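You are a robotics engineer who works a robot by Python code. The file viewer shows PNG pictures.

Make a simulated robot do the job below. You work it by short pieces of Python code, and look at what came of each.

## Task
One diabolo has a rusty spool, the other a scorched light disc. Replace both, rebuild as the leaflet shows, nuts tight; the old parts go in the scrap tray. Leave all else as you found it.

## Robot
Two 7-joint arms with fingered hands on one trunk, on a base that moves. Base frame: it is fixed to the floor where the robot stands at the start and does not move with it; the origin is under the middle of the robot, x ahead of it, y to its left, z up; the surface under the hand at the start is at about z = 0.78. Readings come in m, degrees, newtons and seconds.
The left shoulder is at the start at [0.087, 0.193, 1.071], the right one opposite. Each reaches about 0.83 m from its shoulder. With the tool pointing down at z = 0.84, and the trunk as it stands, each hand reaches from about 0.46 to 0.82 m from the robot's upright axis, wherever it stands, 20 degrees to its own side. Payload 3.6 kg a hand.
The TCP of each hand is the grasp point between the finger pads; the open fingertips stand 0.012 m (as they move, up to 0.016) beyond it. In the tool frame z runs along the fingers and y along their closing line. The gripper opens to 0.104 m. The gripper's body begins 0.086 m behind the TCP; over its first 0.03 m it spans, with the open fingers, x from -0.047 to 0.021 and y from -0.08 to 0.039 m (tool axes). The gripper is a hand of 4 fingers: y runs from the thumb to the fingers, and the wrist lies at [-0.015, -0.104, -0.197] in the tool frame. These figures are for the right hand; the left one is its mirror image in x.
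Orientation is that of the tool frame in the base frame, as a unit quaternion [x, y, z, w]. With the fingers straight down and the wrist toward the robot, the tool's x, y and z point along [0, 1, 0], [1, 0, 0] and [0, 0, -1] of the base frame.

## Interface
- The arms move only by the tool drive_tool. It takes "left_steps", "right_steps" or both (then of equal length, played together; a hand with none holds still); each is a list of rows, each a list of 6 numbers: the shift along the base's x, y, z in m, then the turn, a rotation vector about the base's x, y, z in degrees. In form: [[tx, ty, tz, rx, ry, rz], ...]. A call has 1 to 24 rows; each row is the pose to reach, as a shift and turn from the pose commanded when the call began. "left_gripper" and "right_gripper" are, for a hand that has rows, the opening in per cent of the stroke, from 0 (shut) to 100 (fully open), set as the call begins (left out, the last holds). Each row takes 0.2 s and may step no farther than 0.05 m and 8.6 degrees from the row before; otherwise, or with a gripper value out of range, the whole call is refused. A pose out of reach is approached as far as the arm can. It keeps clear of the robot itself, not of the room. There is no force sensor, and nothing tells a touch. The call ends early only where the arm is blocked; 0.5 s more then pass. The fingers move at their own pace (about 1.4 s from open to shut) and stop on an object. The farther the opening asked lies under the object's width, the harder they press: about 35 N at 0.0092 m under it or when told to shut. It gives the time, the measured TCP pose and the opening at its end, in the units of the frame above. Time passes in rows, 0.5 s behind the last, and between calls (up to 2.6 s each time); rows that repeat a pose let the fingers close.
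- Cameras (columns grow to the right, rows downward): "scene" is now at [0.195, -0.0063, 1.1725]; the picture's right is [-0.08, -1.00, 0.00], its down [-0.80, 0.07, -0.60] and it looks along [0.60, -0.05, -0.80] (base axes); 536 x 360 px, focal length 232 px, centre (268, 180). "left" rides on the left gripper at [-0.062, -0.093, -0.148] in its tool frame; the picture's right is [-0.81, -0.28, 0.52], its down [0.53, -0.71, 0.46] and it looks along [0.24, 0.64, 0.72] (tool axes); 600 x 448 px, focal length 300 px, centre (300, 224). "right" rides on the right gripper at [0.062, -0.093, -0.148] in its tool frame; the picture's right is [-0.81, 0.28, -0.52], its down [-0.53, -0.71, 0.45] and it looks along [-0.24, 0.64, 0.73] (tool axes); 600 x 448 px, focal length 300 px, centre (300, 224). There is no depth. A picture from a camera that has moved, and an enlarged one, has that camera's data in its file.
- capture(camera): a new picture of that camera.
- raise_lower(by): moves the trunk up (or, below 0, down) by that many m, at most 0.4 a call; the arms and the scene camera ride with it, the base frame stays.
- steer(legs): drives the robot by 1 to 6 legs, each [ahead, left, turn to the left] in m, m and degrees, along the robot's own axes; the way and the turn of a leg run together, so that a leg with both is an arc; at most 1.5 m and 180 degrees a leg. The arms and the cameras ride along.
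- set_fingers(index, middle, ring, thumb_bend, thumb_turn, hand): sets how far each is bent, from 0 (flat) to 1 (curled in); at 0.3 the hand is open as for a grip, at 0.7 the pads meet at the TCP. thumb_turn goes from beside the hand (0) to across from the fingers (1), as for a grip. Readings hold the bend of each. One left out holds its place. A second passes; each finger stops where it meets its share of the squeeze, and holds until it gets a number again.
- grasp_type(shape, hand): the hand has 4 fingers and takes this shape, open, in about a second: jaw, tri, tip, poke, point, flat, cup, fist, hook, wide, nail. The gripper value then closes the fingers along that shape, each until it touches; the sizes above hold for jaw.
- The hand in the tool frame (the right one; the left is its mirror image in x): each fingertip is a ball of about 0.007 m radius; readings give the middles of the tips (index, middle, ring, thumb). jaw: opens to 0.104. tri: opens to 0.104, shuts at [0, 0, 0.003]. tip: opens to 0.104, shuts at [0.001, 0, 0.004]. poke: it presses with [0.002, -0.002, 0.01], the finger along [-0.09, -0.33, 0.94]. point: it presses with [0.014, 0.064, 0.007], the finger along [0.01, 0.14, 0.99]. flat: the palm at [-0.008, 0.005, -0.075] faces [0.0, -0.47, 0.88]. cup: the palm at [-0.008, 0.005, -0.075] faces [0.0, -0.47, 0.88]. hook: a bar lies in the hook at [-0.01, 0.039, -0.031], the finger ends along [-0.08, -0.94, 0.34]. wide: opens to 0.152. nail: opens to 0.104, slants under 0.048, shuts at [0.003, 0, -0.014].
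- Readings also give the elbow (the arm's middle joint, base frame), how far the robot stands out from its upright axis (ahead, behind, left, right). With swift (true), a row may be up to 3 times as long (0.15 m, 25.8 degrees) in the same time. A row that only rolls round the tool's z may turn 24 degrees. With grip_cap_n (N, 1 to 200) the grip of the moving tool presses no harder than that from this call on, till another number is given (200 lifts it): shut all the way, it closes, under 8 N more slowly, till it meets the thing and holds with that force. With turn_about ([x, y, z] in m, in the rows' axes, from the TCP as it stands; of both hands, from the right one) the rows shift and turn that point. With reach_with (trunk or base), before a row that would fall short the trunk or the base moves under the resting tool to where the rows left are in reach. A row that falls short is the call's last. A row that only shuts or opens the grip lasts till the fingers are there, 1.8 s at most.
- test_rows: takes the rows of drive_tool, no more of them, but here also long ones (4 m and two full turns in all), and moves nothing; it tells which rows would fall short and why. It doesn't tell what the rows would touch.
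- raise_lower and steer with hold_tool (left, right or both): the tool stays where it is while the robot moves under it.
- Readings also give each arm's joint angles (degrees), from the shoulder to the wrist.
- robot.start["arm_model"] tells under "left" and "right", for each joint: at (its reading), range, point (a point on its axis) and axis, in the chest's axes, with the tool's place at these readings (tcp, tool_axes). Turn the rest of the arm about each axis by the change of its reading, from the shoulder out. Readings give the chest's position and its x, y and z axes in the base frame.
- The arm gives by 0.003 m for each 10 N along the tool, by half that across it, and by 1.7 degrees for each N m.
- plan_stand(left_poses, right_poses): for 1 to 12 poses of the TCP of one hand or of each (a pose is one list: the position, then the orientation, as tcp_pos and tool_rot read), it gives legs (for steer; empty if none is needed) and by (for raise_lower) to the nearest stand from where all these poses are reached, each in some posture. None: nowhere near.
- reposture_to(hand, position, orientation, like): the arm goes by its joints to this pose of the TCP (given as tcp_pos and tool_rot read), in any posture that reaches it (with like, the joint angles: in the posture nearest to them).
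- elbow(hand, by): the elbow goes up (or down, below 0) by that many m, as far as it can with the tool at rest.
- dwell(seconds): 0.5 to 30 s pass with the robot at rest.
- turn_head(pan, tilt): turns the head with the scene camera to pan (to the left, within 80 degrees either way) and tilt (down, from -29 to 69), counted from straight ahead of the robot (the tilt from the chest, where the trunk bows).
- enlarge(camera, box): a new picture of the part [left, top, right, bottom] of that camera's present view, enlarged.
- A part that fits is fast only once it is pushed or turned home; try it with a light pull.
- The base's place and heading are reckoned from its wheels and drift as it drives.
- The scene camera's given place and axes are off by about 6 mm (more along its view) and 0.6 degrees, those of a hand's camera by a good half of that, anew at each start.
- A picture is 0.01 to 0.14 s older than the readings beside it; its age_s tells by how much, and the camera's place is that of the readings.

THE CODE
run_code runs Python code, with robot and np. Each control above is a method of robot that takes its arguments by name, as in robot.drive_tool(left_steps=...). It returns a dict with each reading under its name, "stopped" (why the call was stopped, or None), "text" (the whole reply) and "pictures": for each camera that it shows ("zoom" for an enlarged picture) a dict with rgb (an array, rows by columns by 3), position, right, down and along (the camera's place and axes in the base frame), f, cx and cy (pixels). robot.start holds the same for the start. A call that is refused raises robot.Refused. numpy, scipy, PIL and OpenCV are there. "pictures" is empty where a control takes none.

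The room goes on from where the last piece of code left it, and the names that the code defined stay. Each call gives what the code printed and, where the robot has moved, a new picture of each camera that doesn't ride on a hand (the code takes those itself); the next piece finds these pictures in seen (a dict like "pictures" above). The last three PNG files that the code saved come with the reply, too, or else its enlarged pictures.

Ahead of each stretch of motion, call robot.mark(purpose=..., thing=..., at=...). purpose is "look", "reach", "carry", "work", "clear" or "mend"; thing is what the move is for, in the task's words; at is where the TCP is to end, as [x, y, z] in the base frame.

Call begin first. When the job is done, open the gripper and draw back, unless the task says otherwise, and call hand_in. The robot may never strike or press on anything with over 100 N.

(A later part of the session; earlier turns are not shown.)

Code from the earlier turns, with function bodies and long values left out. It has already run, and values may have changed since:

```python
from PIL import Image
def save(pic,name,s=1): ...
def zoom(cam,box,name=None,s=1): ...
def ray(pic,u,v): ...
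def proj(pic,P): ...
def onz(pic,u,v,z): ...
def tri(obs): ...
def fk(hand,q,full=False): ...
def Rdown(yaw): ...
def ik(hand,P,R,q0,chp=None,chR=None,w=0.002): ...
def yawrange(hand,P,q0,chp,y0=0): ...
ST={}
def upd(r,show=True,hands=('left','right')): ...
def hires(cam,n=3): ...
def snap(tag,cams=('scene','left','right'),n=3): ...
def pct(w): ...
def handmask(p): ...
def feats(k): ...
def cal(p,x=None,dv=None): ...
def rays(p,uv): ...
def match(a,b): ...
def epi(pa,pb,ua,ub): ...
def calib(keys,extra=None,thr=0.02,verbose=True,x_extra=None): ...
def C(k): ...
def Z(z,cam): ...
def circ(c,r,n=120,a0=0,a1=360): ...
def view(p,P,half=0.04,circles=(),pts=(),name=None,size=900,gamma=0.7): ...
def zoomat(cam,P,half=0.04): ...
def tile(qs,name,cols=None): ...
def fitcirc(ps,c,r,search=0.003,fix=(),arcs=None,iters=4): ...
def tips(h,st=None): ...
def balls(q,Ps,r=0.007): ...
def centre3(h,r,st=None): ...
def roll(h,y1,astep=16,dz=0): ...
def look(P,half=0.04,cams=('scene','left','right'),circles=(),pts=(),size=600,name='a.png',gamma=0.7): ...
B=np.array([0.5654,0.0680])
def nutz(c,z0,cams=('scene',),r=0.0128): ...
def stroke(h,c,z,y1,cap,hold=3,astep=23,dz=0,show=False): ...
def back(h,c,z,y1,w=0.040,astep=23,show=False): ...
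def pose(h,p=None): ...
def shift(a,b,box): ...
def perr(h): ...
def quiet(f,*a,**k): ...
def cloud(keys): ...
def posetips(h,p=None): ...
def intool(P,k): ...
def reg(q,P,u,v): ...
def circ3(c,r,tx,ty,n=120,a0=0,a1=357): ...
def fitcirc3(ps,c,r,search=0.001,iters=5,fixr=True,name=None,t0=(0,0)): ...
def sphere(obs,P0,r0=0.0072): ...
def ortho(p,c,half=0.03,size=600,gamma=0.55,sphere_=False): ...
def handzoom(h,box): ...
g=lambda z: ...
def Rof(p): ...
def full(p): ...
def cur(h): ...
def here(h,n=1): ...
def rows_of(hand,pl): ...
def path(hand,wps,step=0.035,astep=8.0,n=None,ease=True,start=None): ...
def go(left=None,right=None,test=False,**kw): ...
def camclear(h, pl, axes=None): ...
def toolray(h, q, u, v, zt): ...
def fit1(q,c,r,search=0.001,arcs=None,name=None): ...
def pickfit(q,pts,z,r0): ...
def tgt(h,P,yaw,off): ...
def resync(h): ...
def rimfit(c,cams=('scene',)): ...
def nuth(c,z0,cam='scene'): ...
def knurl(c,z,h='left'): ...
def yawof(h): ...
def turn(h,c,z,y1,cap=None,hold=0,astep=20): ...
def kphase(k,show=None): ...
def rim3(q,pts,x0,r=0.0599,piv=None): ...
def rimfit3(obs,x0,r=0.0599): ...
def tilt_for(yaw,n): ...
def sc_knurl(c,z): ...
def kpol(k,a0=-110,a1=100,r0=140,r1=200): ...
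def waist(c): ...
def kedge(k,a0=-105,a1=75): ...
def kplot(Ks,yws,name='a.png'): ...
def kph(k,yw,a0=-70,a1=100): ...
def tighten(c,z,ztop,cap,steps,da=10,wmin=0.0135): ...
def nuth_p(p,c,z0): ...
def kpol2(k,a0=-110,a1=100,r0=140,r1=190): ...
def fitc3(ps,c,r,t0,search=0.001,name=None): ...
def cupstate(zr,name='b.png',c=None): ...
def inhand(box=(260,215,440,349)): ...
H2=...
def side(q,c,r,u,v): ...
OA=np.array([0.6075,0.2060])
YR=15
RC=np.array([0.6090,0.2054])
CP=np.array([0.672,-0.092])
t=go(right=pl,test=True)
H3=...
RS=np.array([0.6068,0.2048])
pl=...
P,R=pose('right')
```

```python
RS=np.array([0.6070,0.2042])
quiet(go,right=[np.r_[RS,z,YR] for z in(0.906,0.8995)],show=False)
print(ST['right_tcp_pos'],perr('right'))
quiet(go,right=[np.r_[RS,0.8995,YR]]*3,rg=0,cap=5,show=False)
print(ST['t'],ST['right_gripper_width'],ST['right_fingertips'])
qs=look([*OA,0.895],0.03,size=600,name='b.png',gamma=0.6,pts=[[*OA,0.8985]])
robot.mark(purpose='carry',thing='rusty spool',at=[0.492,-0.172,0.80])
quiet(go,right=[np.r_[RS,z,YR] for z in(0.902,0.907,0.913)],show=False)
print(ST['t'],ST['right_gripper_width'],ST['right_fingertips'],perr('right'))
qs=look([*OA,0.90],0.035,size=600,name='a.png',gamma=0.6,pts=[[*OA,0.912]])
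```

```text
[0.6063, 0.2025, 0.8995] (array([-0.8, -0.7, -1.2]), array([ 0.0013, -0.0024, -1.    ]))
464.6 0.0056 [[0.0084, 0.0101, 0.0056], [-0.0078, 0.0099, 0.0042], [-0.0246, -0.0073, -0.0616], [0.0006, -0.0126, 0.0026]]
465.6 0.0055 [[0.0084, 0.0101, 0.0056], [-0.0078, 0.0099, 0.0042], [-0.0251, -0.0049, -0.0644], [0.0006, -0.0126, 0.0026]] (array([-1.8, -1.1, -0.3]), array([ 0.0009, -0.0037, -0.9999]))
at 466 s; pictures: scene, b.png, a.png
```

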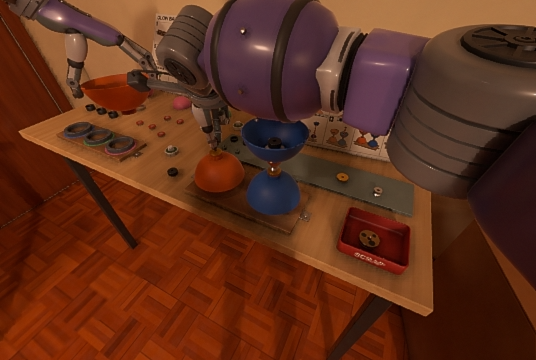

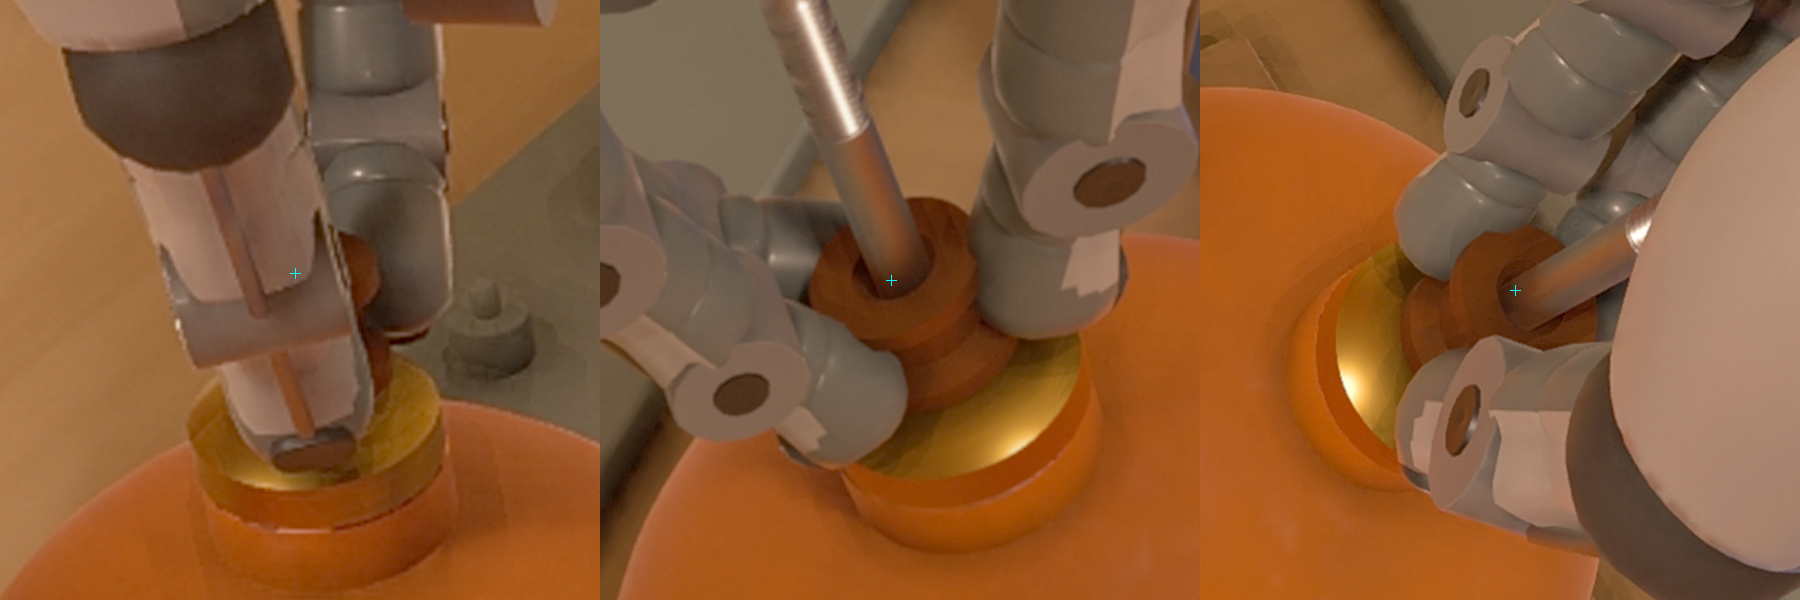

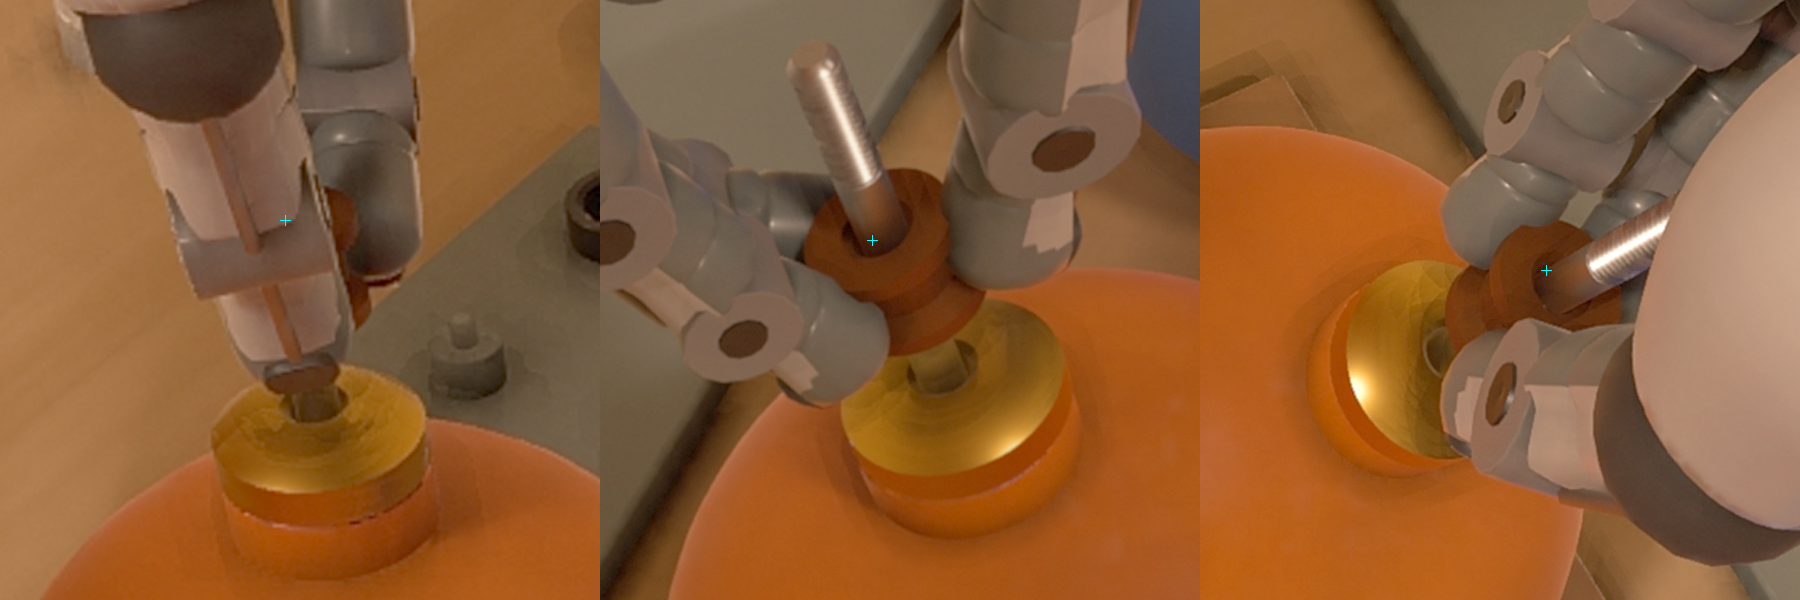

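```python
RS2=RS+[0.0006,0.0012]
quiet(go,right=[np.r_[RS2,z,YR] for z in(0.919,0.929,0.939,0.949,0.959,0.966)],show=False)
qs=look([*OA,0.925],0.045,size=600,name='a.png',gamma=0.6,pts=[[*OA,0.9441],[*OA,0.8845]])
TS=np.array([0.488,-0.173])
pl=path('right',[((0.603,0.19,0.992),YR),((0.585,0.13,1.005),12),((0.52,-0.07,1.0),0),((0.495,-0.155,0.94),-8),((*TS,0.86),-12),((*TS,0.815),-12)],step=0.038)+[np.r_[TS,z,-12] for z in(0.804,0.798)]
print(len(pl),camclear('right',pl,axes=(B,)))
t=go(right=pl,test=True)
q2=look([0.4965,-0.14,0.79],0.08,cams=('scene',),size=700,name='b.png',gamma=0.6,circles=[([*TS,0.78],0.009),([*TS,0.808],0.02)])
```

```text
18 0.108
every row is in reach
right fingertips at the last pose, as now bent (base frame): [[0.499, -0.166, 0.793], [0.495, -0.183, 0.794], [0.478, -0.197, 0.862], [0.476, -0.17, 0.795]]
at 467 s; pictures: scene, a.png, b.png
```

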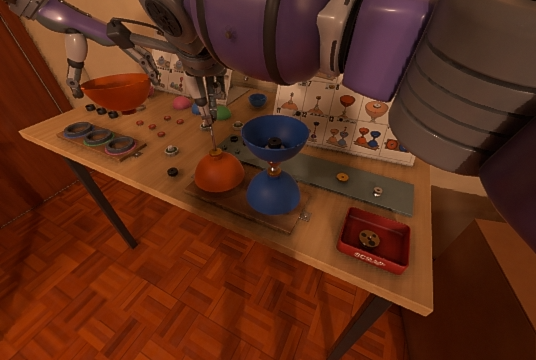

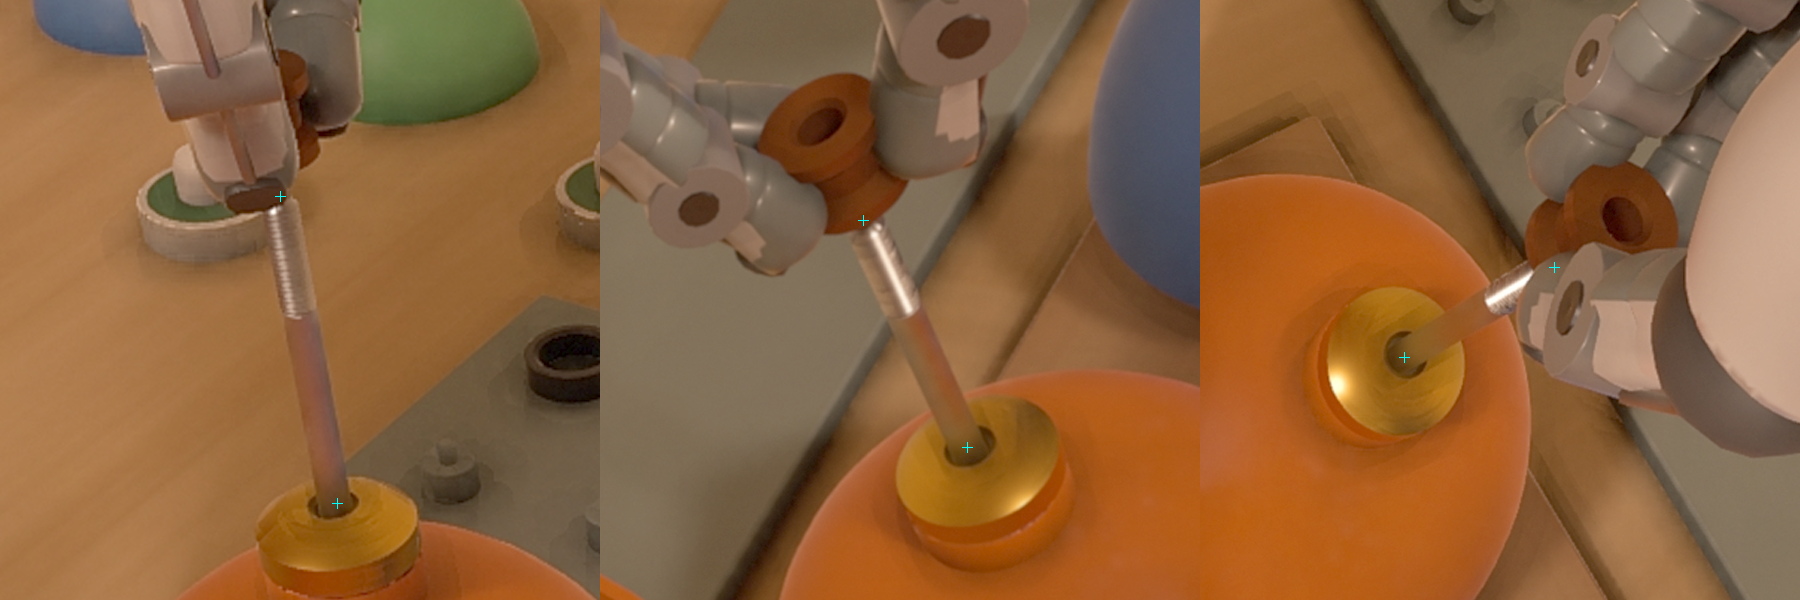

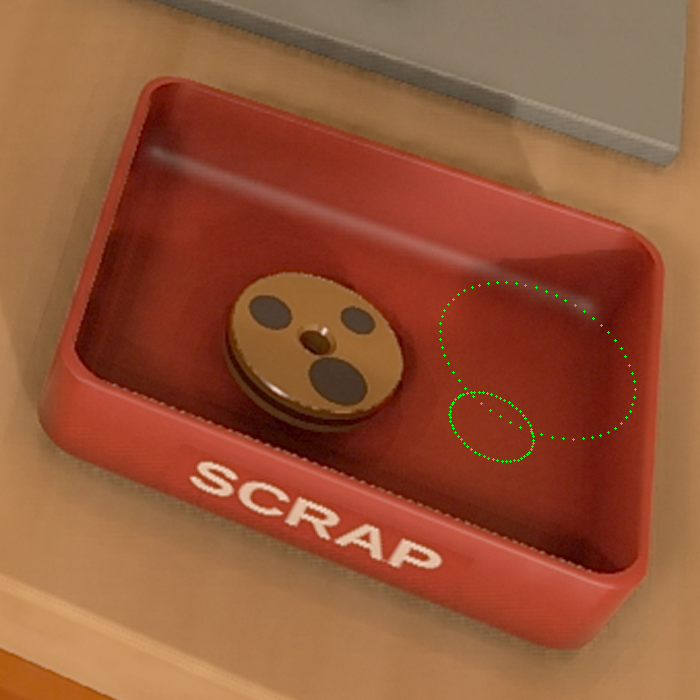

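```python
robot.mark(purpose='carry',thing='rusty spool',at=[*map(float,TS),0.797])
pl[-1]=np.r_[TS,0.797,-12]
quiet(go,right=pl,show=False)
print(ST['t'],ST['right_tcp_pos'],ST['right_gripper_width'])
qs=look([*TS,0.795],0.05,cams=('scene','right'),size=700,name='a.png',gamma=0.6)
H4=inhand();Image.fromarray(np.hstack([H3['rgb'],H4['rgb']])).save('b.png')
```

```text
471.2 [0.4886, -0.1745, 0.796] 0.0061
at 471 s; pictures: scene, a.png, b.png
```

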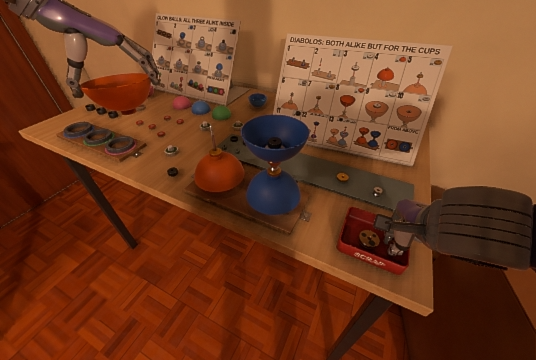

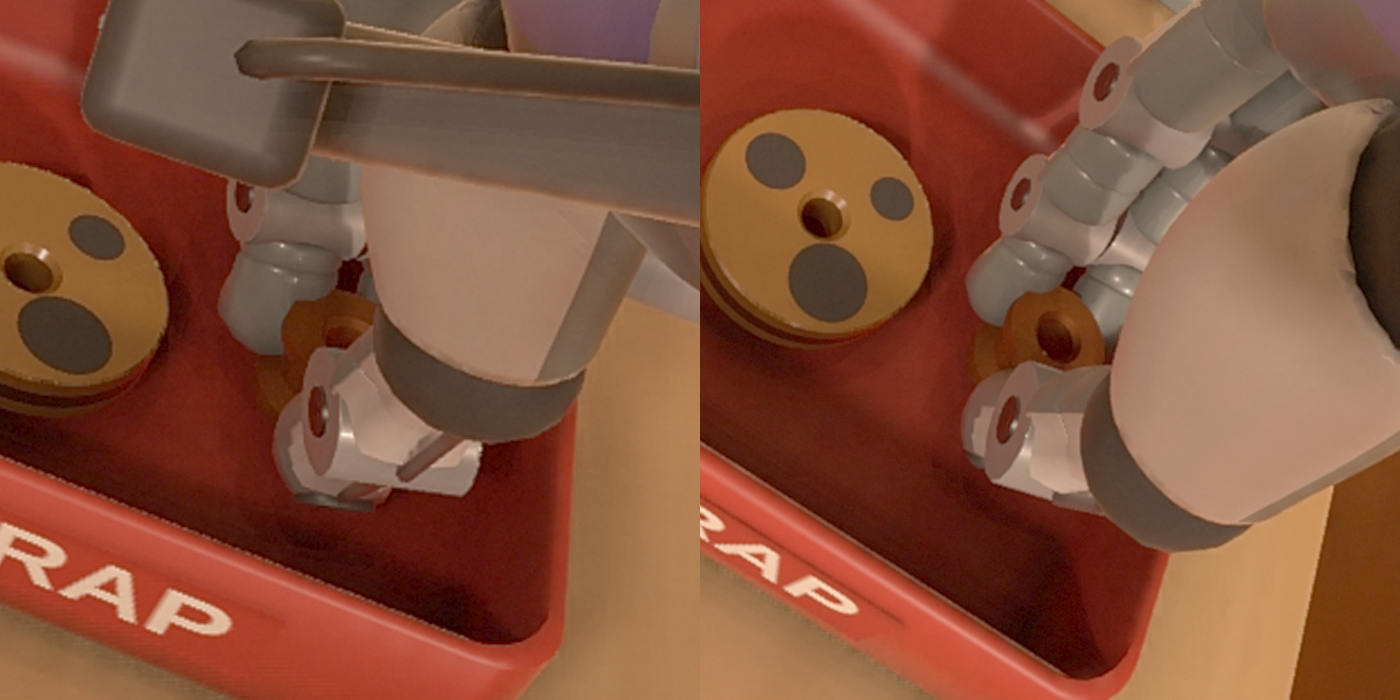

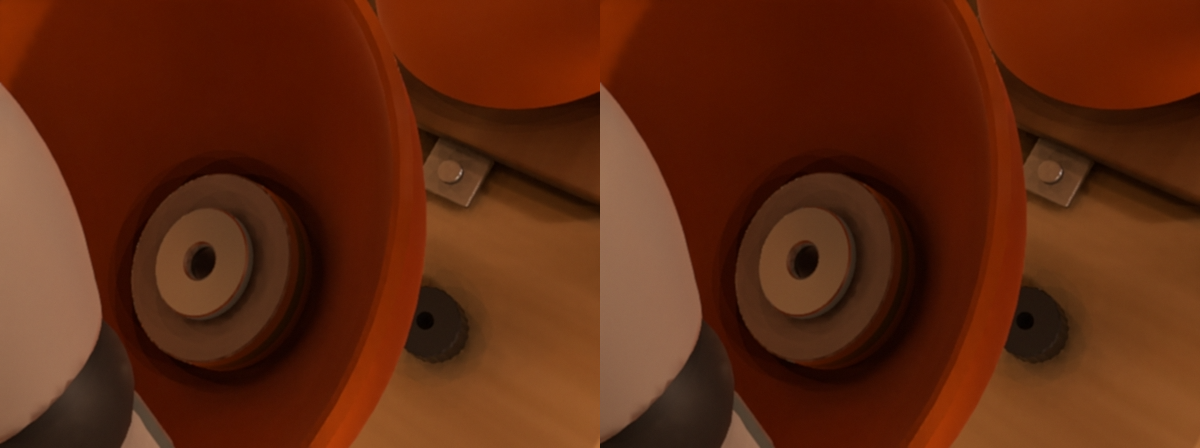

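```python
SPc=np.array([0.6317,-0.1695]);YS=10
robot.mark(purpose='clear',thing='rusty spool',at=[*map(float,TS),0.84])
TP=tgt('right',[*SPc,0.8],YS,[0,0.002,0])[:2]
pl=[np.r_[TS,0.797,-12]]*2+[np.r_[TS,0.808,-12]]
pl+=path('right',[((0.492,-0.173,0.838),-11),((0.53,-0.172,0.855),-5),((0.61,-0.17,0.845),7),((*TP,0.818),YS)],start=np.r_[TS,0.808,-12],step=0.032)
t=go(right=pl,test=True)
robot.mark(purpose='reach',thing='new spool',at=[*map(float,TP),0.7995])
if 'every row' in t['text']:
    quiet(go,right=pl,rg=pct(0.028),show=False)
    print(ST['t'],ST['right_tcp_pos'],ST['right_gripper_width'],ST['right_fingertips'],perr('right'))
    qs=look([*SPc,0.80],0.03,cams=('scene','right'),size=800,name='a.png',gamma=0.6,circles=[([*SPc,0.7989],0.009)],pts=list(posetips('right')-[0,0,0.003]))
    q2=look([0.4965,-0.14,0.79],0.08,cams=('scene',),size=500,name='b.png',gamma=0.6)
```

```text
every row is in reach
right fingertips at the last pose, as now bent (base frame): [[0.637, -0.16, 0.814], [0.64, -0.176, 0.814], [0.629, -0.196, 0.882], [0.618, -0.172, 0.815]]
474.7 [0.6302, -0.1682, 0.8186] 0.026 [[0.0094, 0.0202, 0.004], [-0.0076, 0.0206, 0.005], [-0.0259, -0.007, -0.0552], [-0.0002, -0.0219, 0.0033]] (array([-0.6,  2.3, -1.5]), array([-0.0014,  0.0005, -1.    ]))
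at 475 s; pictures: scene, a.png, b.png
```

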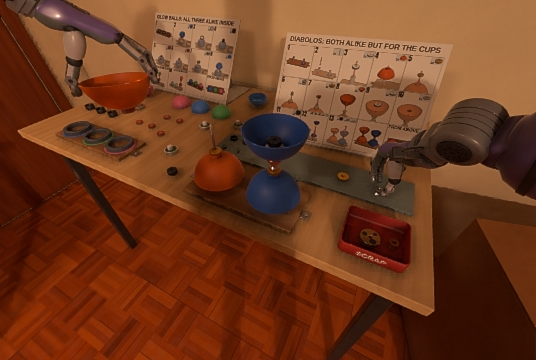

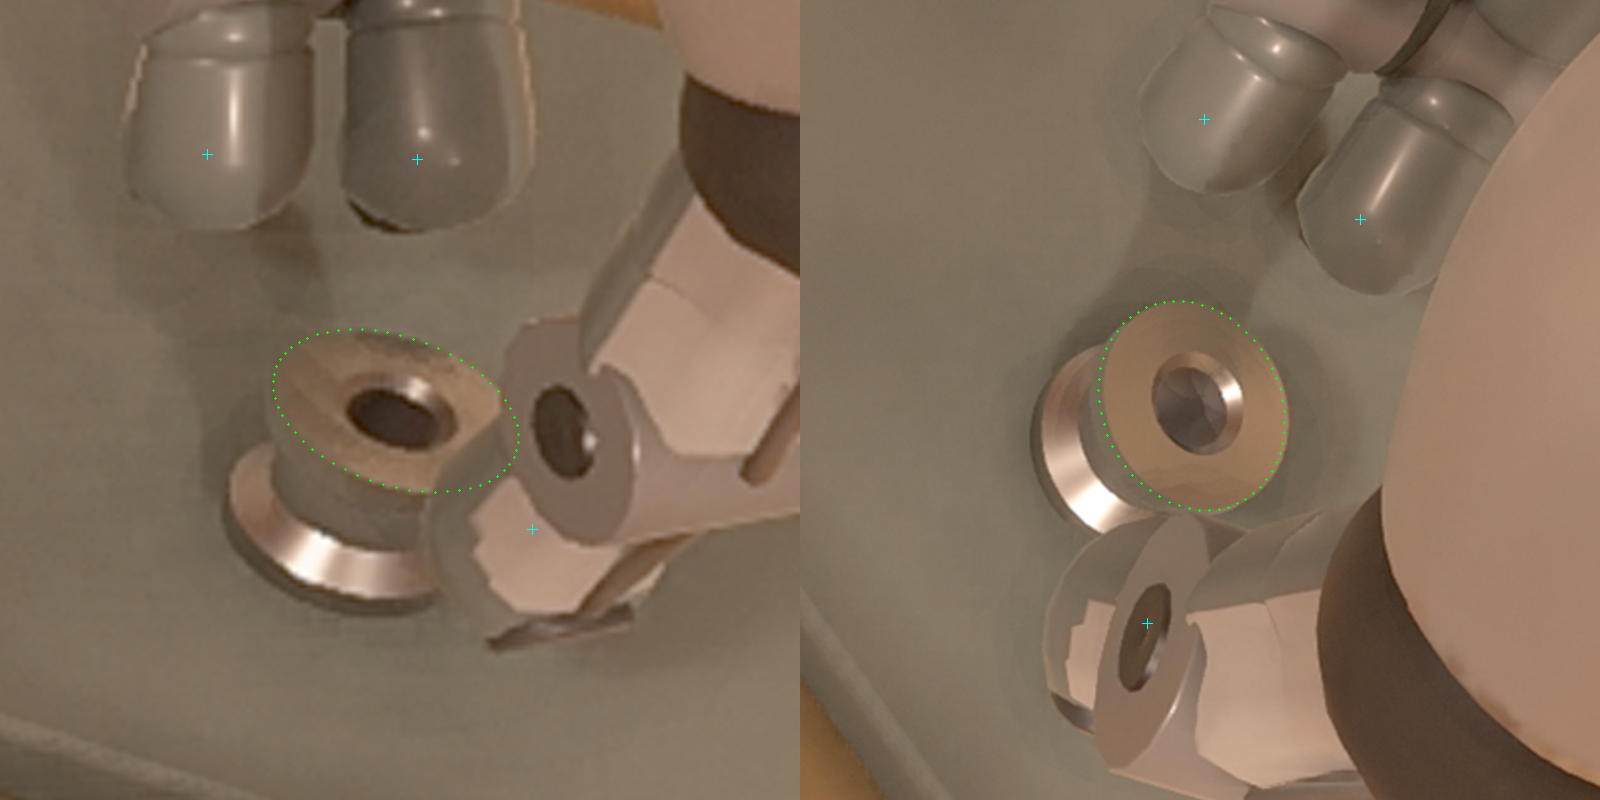

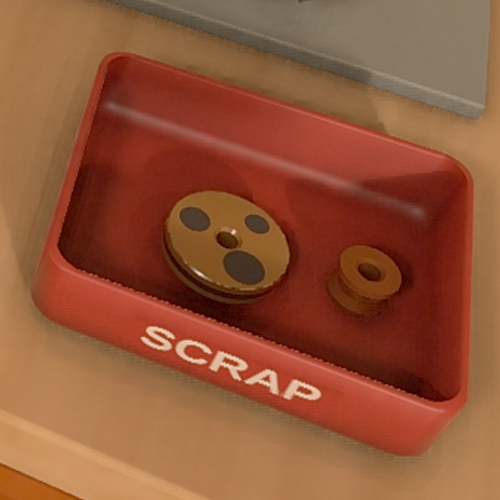

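```python
TP2=TP+[0.0003,-0.0012]
quiet(go,right=[np.r_[TP2,z,YS] for z in(0.808,0.7995)],show=False)
print(ST['right_tcp_pos'],perr('right'))
qs=look([*SPc,0.795],0.025,cams=('scene','right'),size=700,name='b.png',gamma=0.6,circles=[([*SPc,0.7989],0.009)])
P,R=pose('right');off=R.T@(np.r_[SPc,0.7989]-P);print(off)
if abs(off[0])<0.0022 and abs(off[1]-0.002)<0.003:
    quiet(go,right=[np.r_[TP2,0.7995,YS]]*3,rg=0,cap=5,show=False)
    print(ST['t'],ST['right_gripper_width'],ST['right_fingertips'])
    qs=look([*SPc,0.795],0.025,cams=('scene','right'),size=700,name='a.png',gamma=0.6,circles=[([*SPc,0.7989],0.009)])
```

```text
[0.6304, -0.1701, 0.8001] (array([0.1, 2. , 0.5]), array([ 0.    , -0.0007, -1.    ]))
[-0.0007  0.0015  0.0011]
476.4 0.01 [[0.0091, 0.0074, 0.0046], [-0.0092, 0.0094, 0.0045], [-0.0251, -0.0067, -0.0556], [0.0005, -0.0139, 0.0027]]
at 476 s; pictures: scene, b.png, a.png
```

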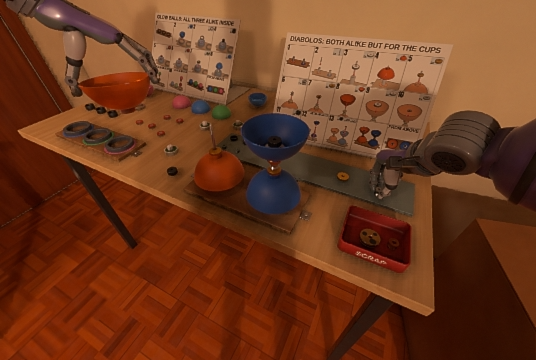

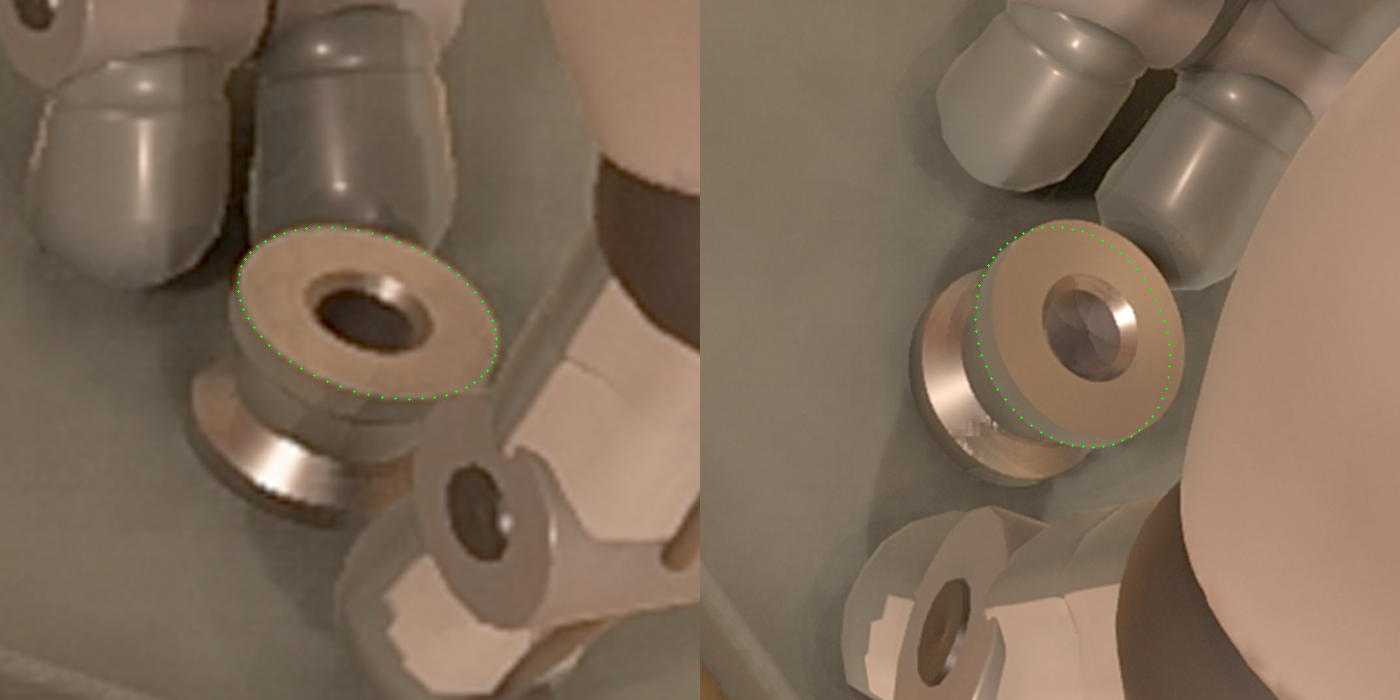

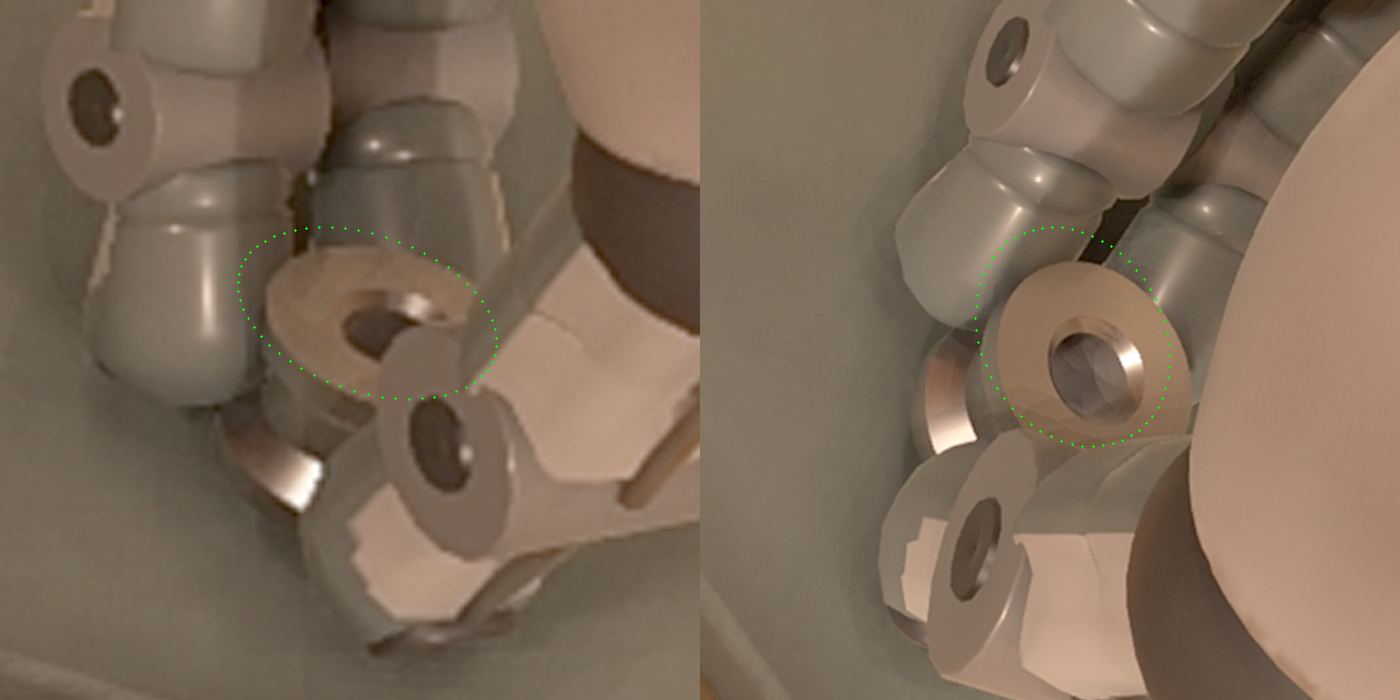

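```python
RSP=toolray('right',qs[1],1096-700,368,0.001);print(RSP)
T=tgt('right',[*OA,0.9665],YR,RSP);print(T)
T=T+[0.001,-0.001,0]
robot.mark(purpose='carry',thing='new spool',at=[float(v) for v in T])
pl=[np.r_[TP2,z,YS] for z in(0.804,0.815)]+path('right',[((0.634,-0.165,0.88),12),((0.64,-0.11,0.97),15),((0.64,-0.02,1.005),16),((0.62,0.15,1.005),YR),((T[0],T[1]-0.004,0.988),YR),(T,YR)],start=np.r_[TP2,0.815,YS],step=0.038)
print(len(pl),camclear('right',pl,axes=(B,)))
t=go(right=pl,test=True)
if 'every row' in t['text']:
    quiet(go,right=pl,show=False)
    print(ST['t'],ST['right_tcp_pos'],ST['right_gripper_width'],ST['right_fingertips'],perr('right'))
    qs=look([*OA,0.952],0.025,size=600,name='a.png',gamma=0.6,pts=[[*OA,z] for z in(0.925,0.9441,0.9665)])
    H5=inhand();Image.fromarray(np.hstack([H4['rgb'],H5['rgb']])).save('b.png')
```

```text
[-0.0026  0.0012  0.001 ]
[0.6056 0.2082 0.9675]
17 0.098
every row is in reach
right fingertips at the last pose, as now bent (base frame): [[0.613, 0.218, 0.964], [0.618, 0.201, 0.964], [0.606, 0.181, 1.024], [0.593, 0.203, 0.965]]
480.3 [0.6064, 0.2082, 0.967] 0.0084 [[0.0091, 0.0074, 0.0046], [-0.0084, 0.01, 0.0038], [-0.0257, -0.0052, -0.0637], [-0.001, -0.0137, 0.0025]] (array([ 1.2,  2.9, -0.5]), array([ 0.0058,  0.0013, -1.    ]))
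at 480 s; pictures: scene, a.png, b.png
```

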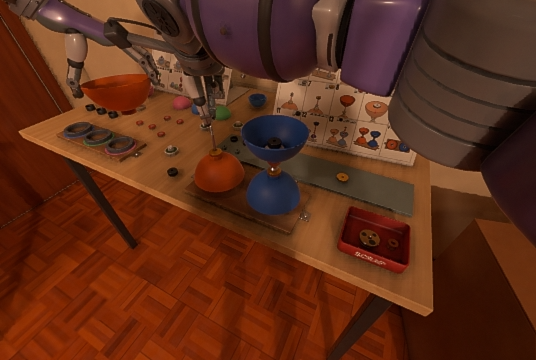

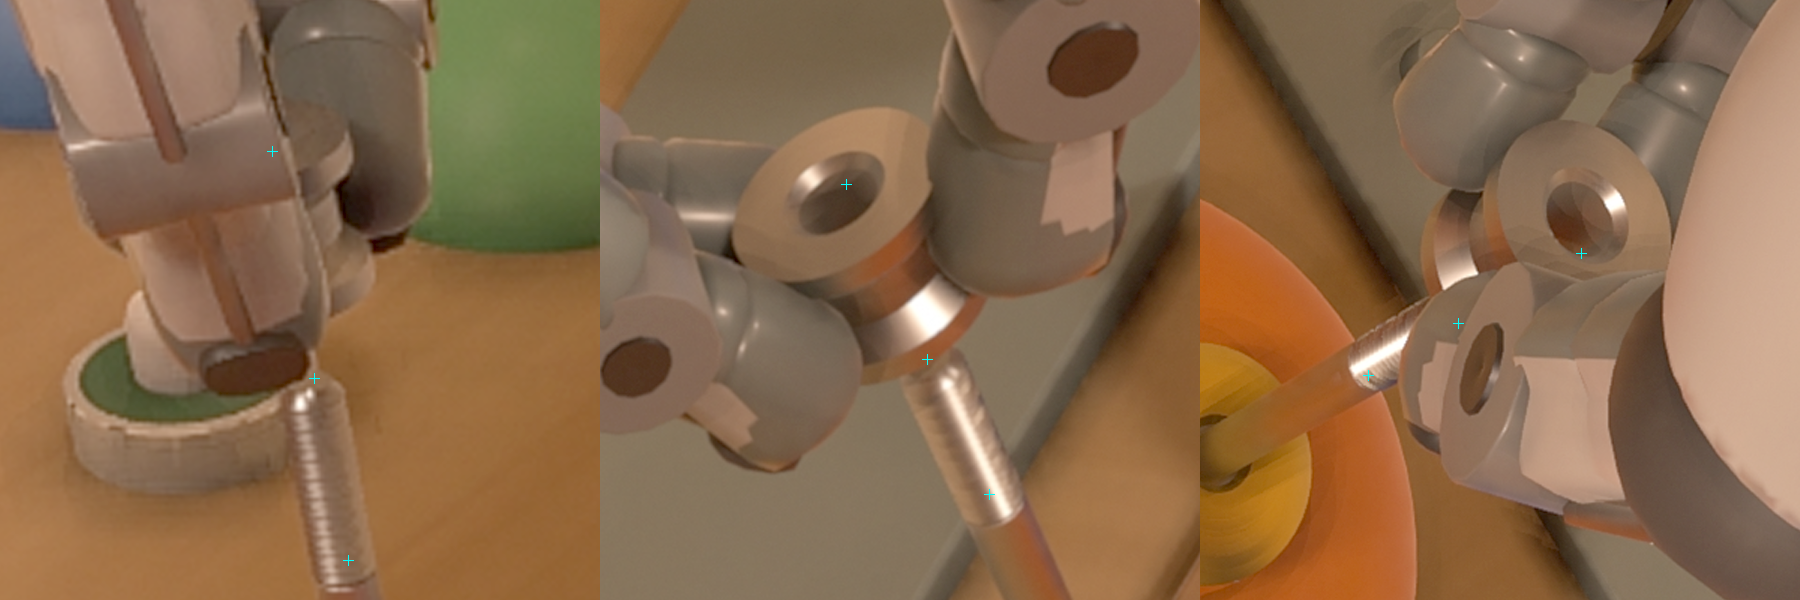

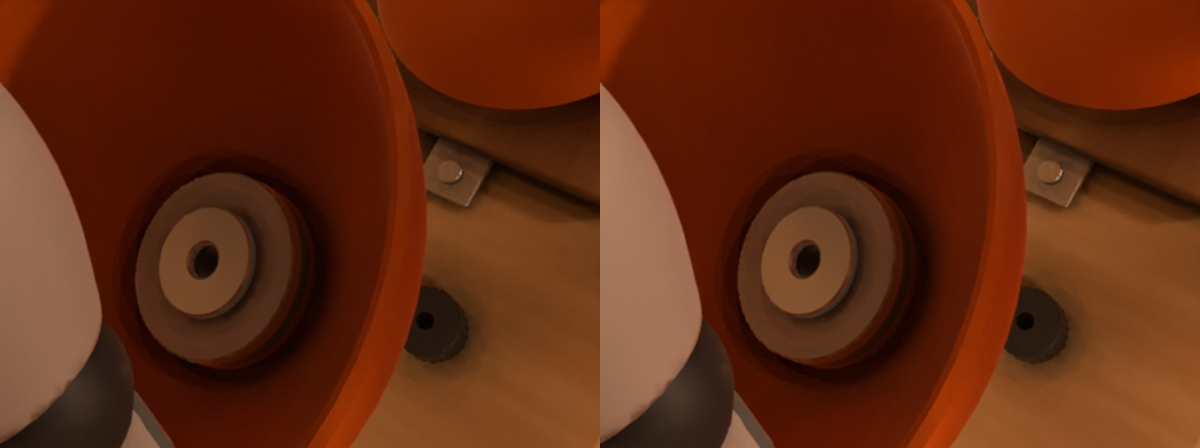

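```python
c=cur('right');T2=c[:3]+[-0.0002,-0.0015,-0.006]
quiet(go,right=[np.r_[T2+[0,0.0003,0.003],YR],np.r_[T2,YR]],show=False)
print(ST['right_tcp_pos'])
qs=look([*OA,0.948],0.025,size=600,name='a.png',gamma=0.6,pts=[[*OA,z] for z in(0.925,0.9605)])
```

```text
[0.6076, 0.2071, 0.9622]
at 481 s; pictures: scene, a.png
```

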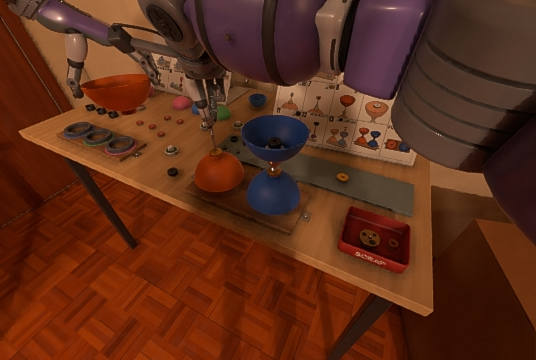

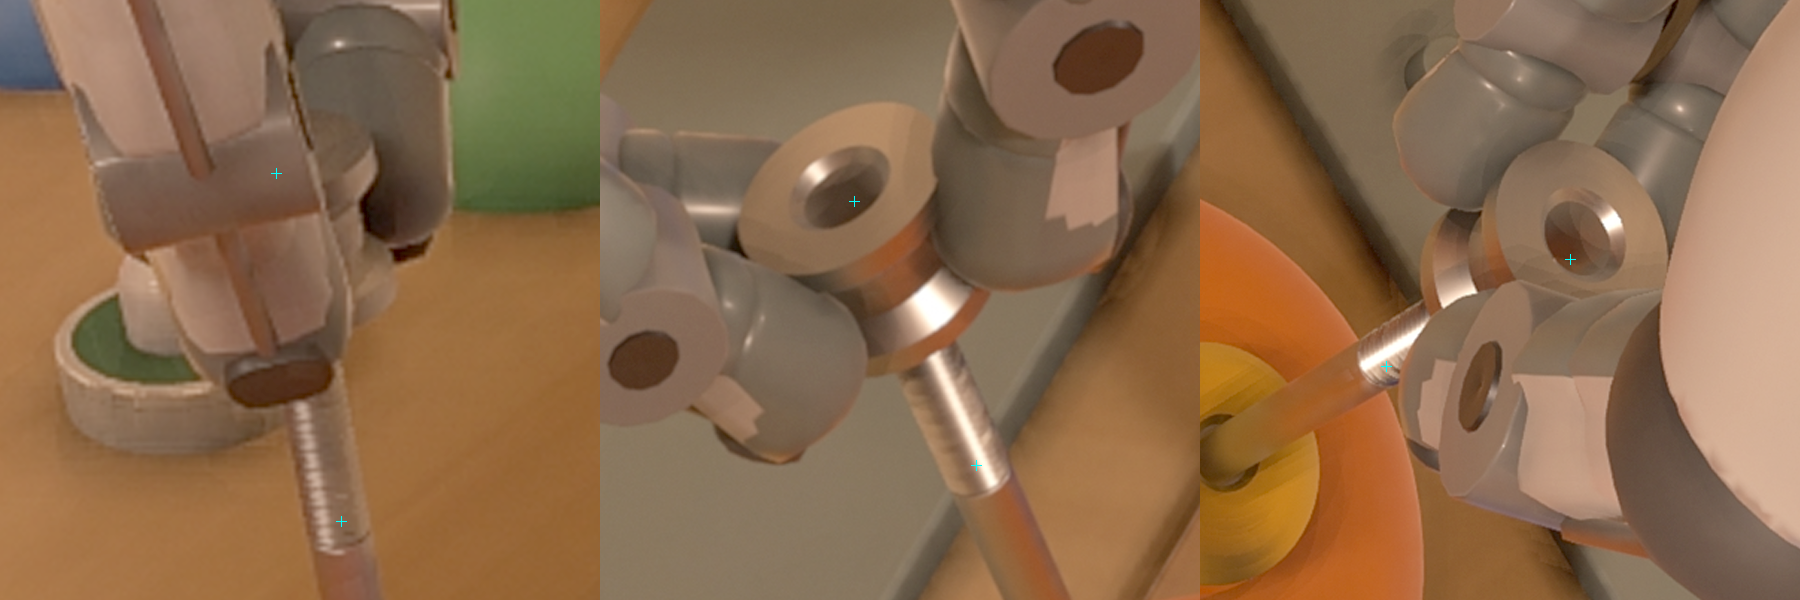

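```python
c=cur('right');cc=c[:2]
robot.mark(purpose='carry',thing='new spool',at=[*map(float,cc),0.8995])
quiet(go,right=[np.r_[cc,z,YR] for z in(0.9585,0.955,0.951,0.946,0.94)],show=False)
print(ST['right_tcp_pos'],ST['right_fingertips'])
qs=look([*OA,0.92],0.04,size=600,name='a.png',gamma=0.6,pts=[[*OA,z] for z in(0.8845,0.9441)])
```

```text
[0.6057, 0.2064, 0.9397] [[0.0082, 0.0075, 0.0045], [-0.0084, 0.01, 0.0038], [-0.0257, -0.0052, -0.0637], [0.0004, -0.0125, 0.003]]
at 482 s; pictures: scene, a.png
```

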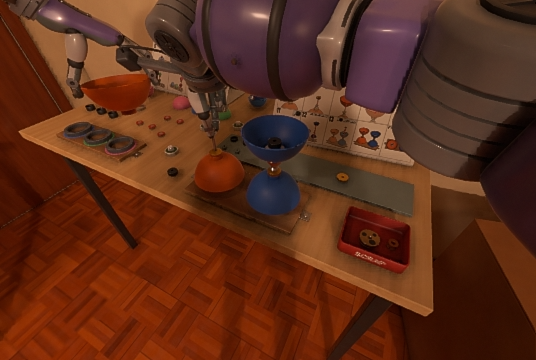

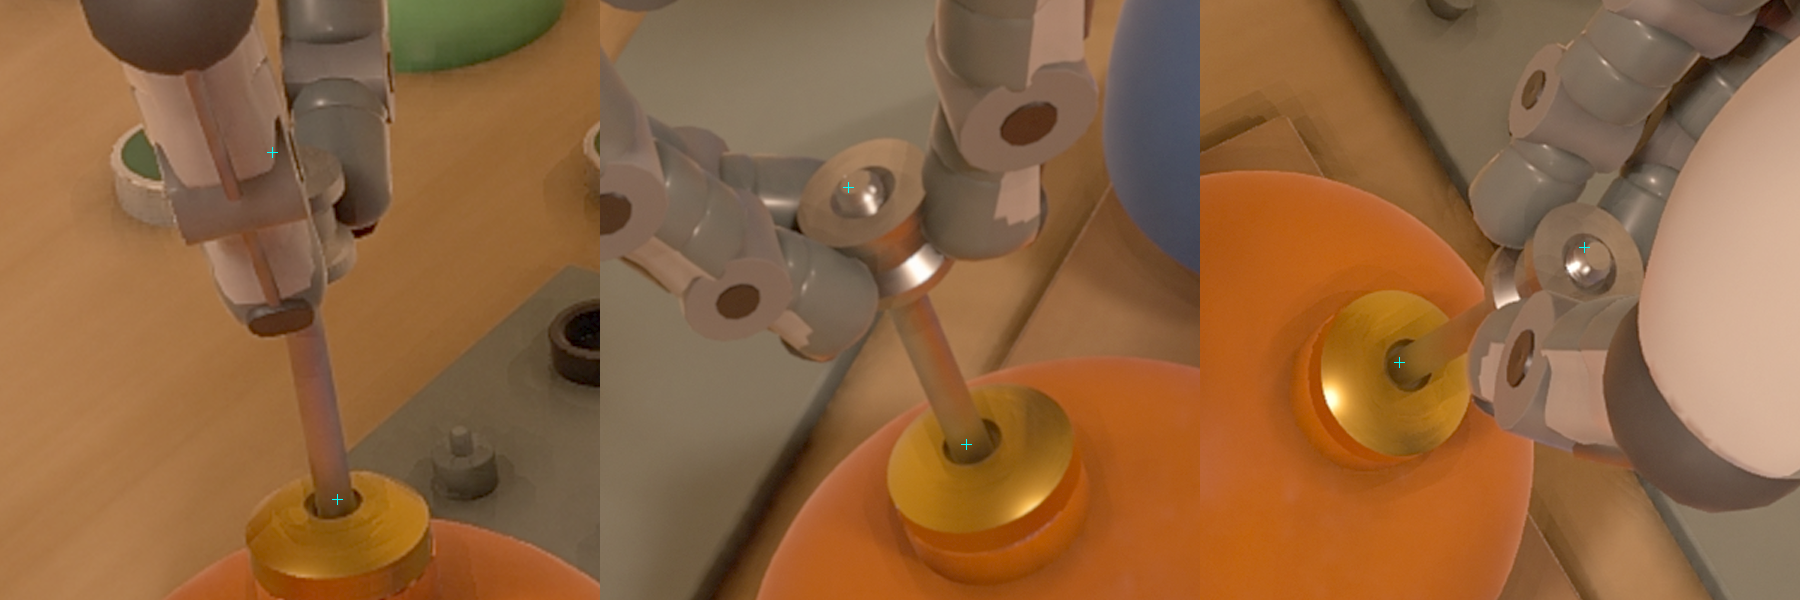

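```python
print(perr('right'), ST['right_gripper_width'], ST['right_fingertips'])
qs=look([*OA,0.92],0.05,cams=('scene','right'),size=800,name='a.png')
s=robot.capture(camera='scene')['pictures']['scene']
from PIL import Image
Image.fromarray(s['rgb']).resize((1072,720),Image.LANCZOS).save('b.png')
```

```text
(array([ 0.1, -0. ,  0.6]), array([ 0.008 ,  0.003 , -0.9999])) 0.008 [[0.0082, 0.0075, 0.0045], [-0.0084, 0.01, 0.0038], [-0.0257, -0.0052, -0.0637], [0.0004, -0.0125, 0.003]]
at 482 s; pictures: a.png, b.png
```

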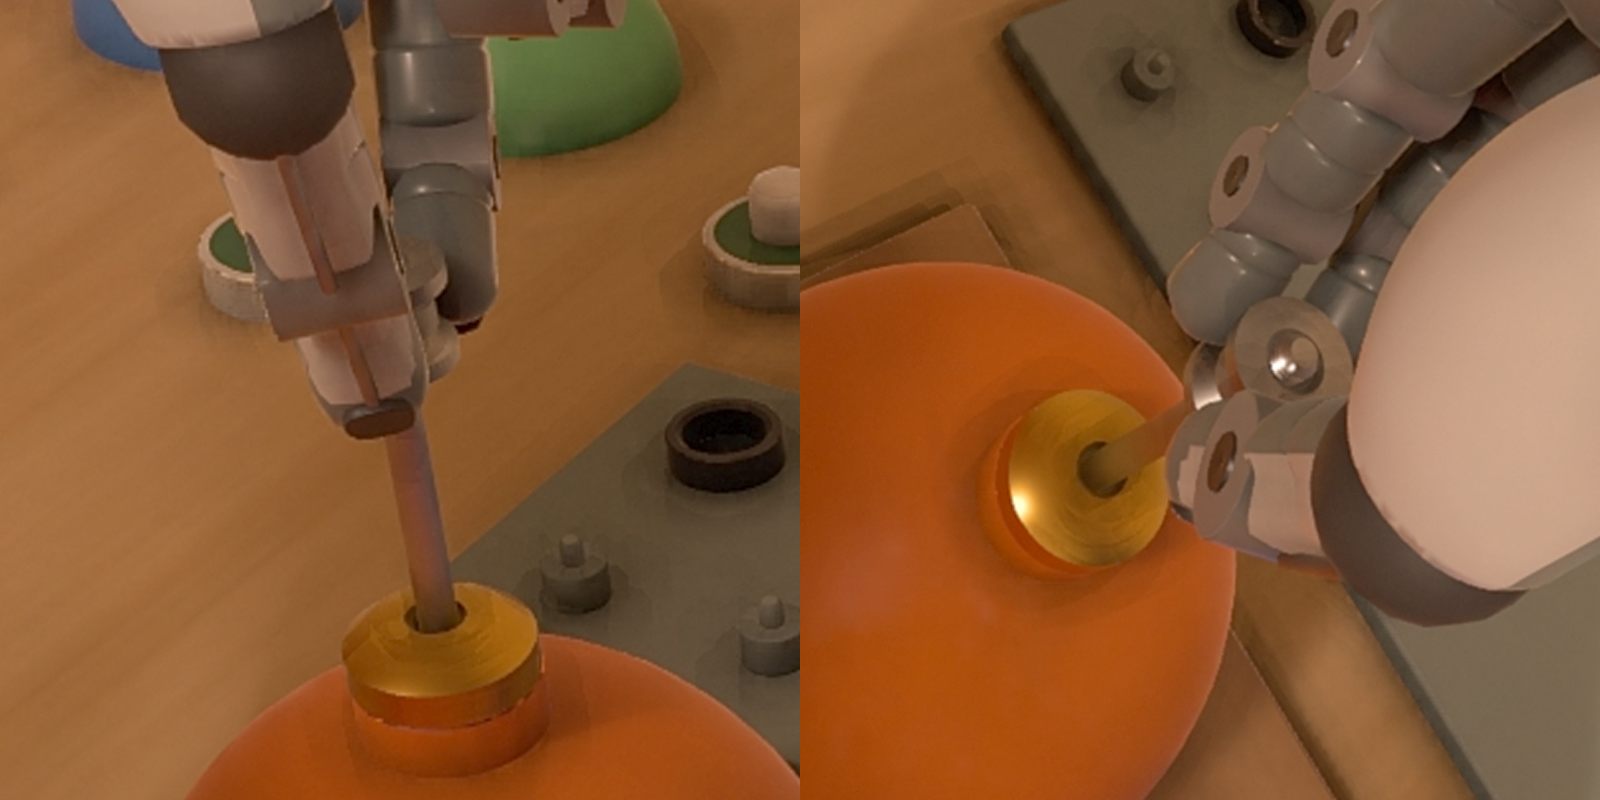

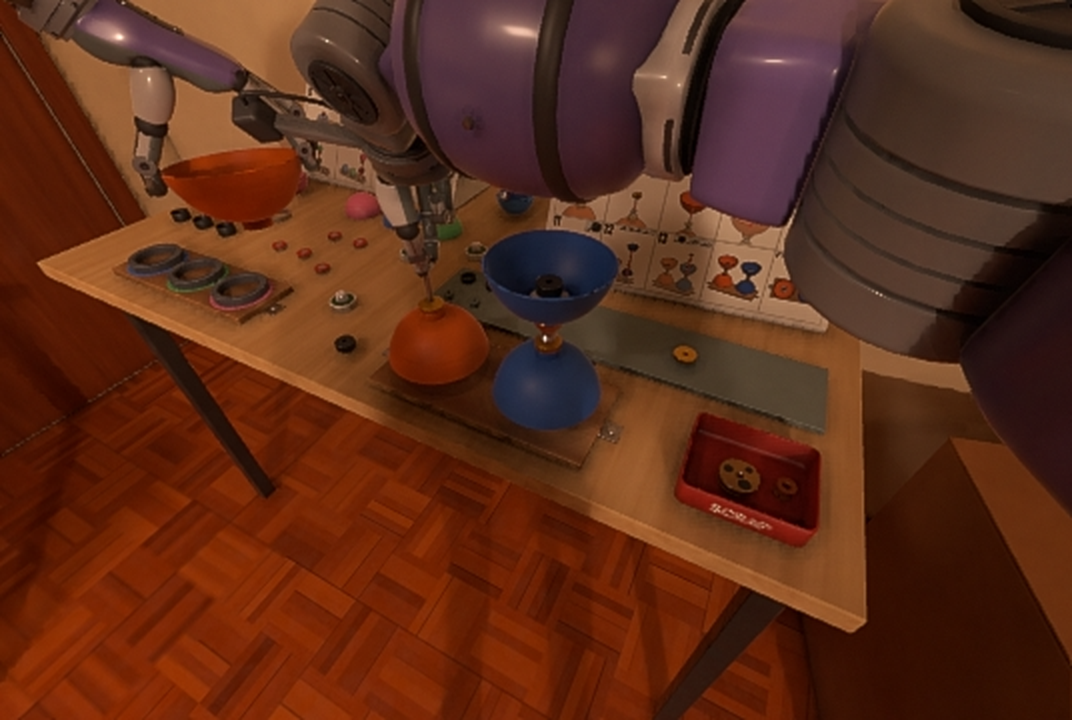

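```python
robot.mark(purpose='carry',thing='new spool',at=[0.6076,0.2063,0.8995])
pl=[np.r_[0.6072,0.2061,0.935,YR],np.r_[0.6076,0.2063,0.925,YR],np.r_[0.6076,0.2063,0.914,YR],np.r_[0.6076,0.2063,0.905,YR],np.r_[0.6076,0.2063,0.9005,YR]]
go(right=pl)
print(perr('right'))
qs=look([*OA,0.905],0.05,cams=('scene','right'),size=800,name='a.png')
```

```text
right t 483.8 pos [0.608, 0.2054, 0.9004] yaw 15.3 z [ 0.007  0.002 -1.   ] w 0.008 
  bend [0.69, 0.68, 1.0, 0.66, 1.0] tips [[0.0082, 0.0075, 0.0045], [-0.0084, 0.01, 0.0038], [-0.0257, -0.0052, -0.0637], [0.0004, -0.0125, 0.003]] 
  q [130.3, -12.5, -95.0, 57.8, -113.9, 67.6, -118.3]
   right err mm [ 0.4 -0.9 -0.1]
["right joints allow a turn about the tool's z of: [20.0, -30.0]"]
(array([-1.4,  0.5, -0.4]), array([ 0.0058,  0.0006, -1.    ]))
at 484 s; pictures: scene, a.png
```

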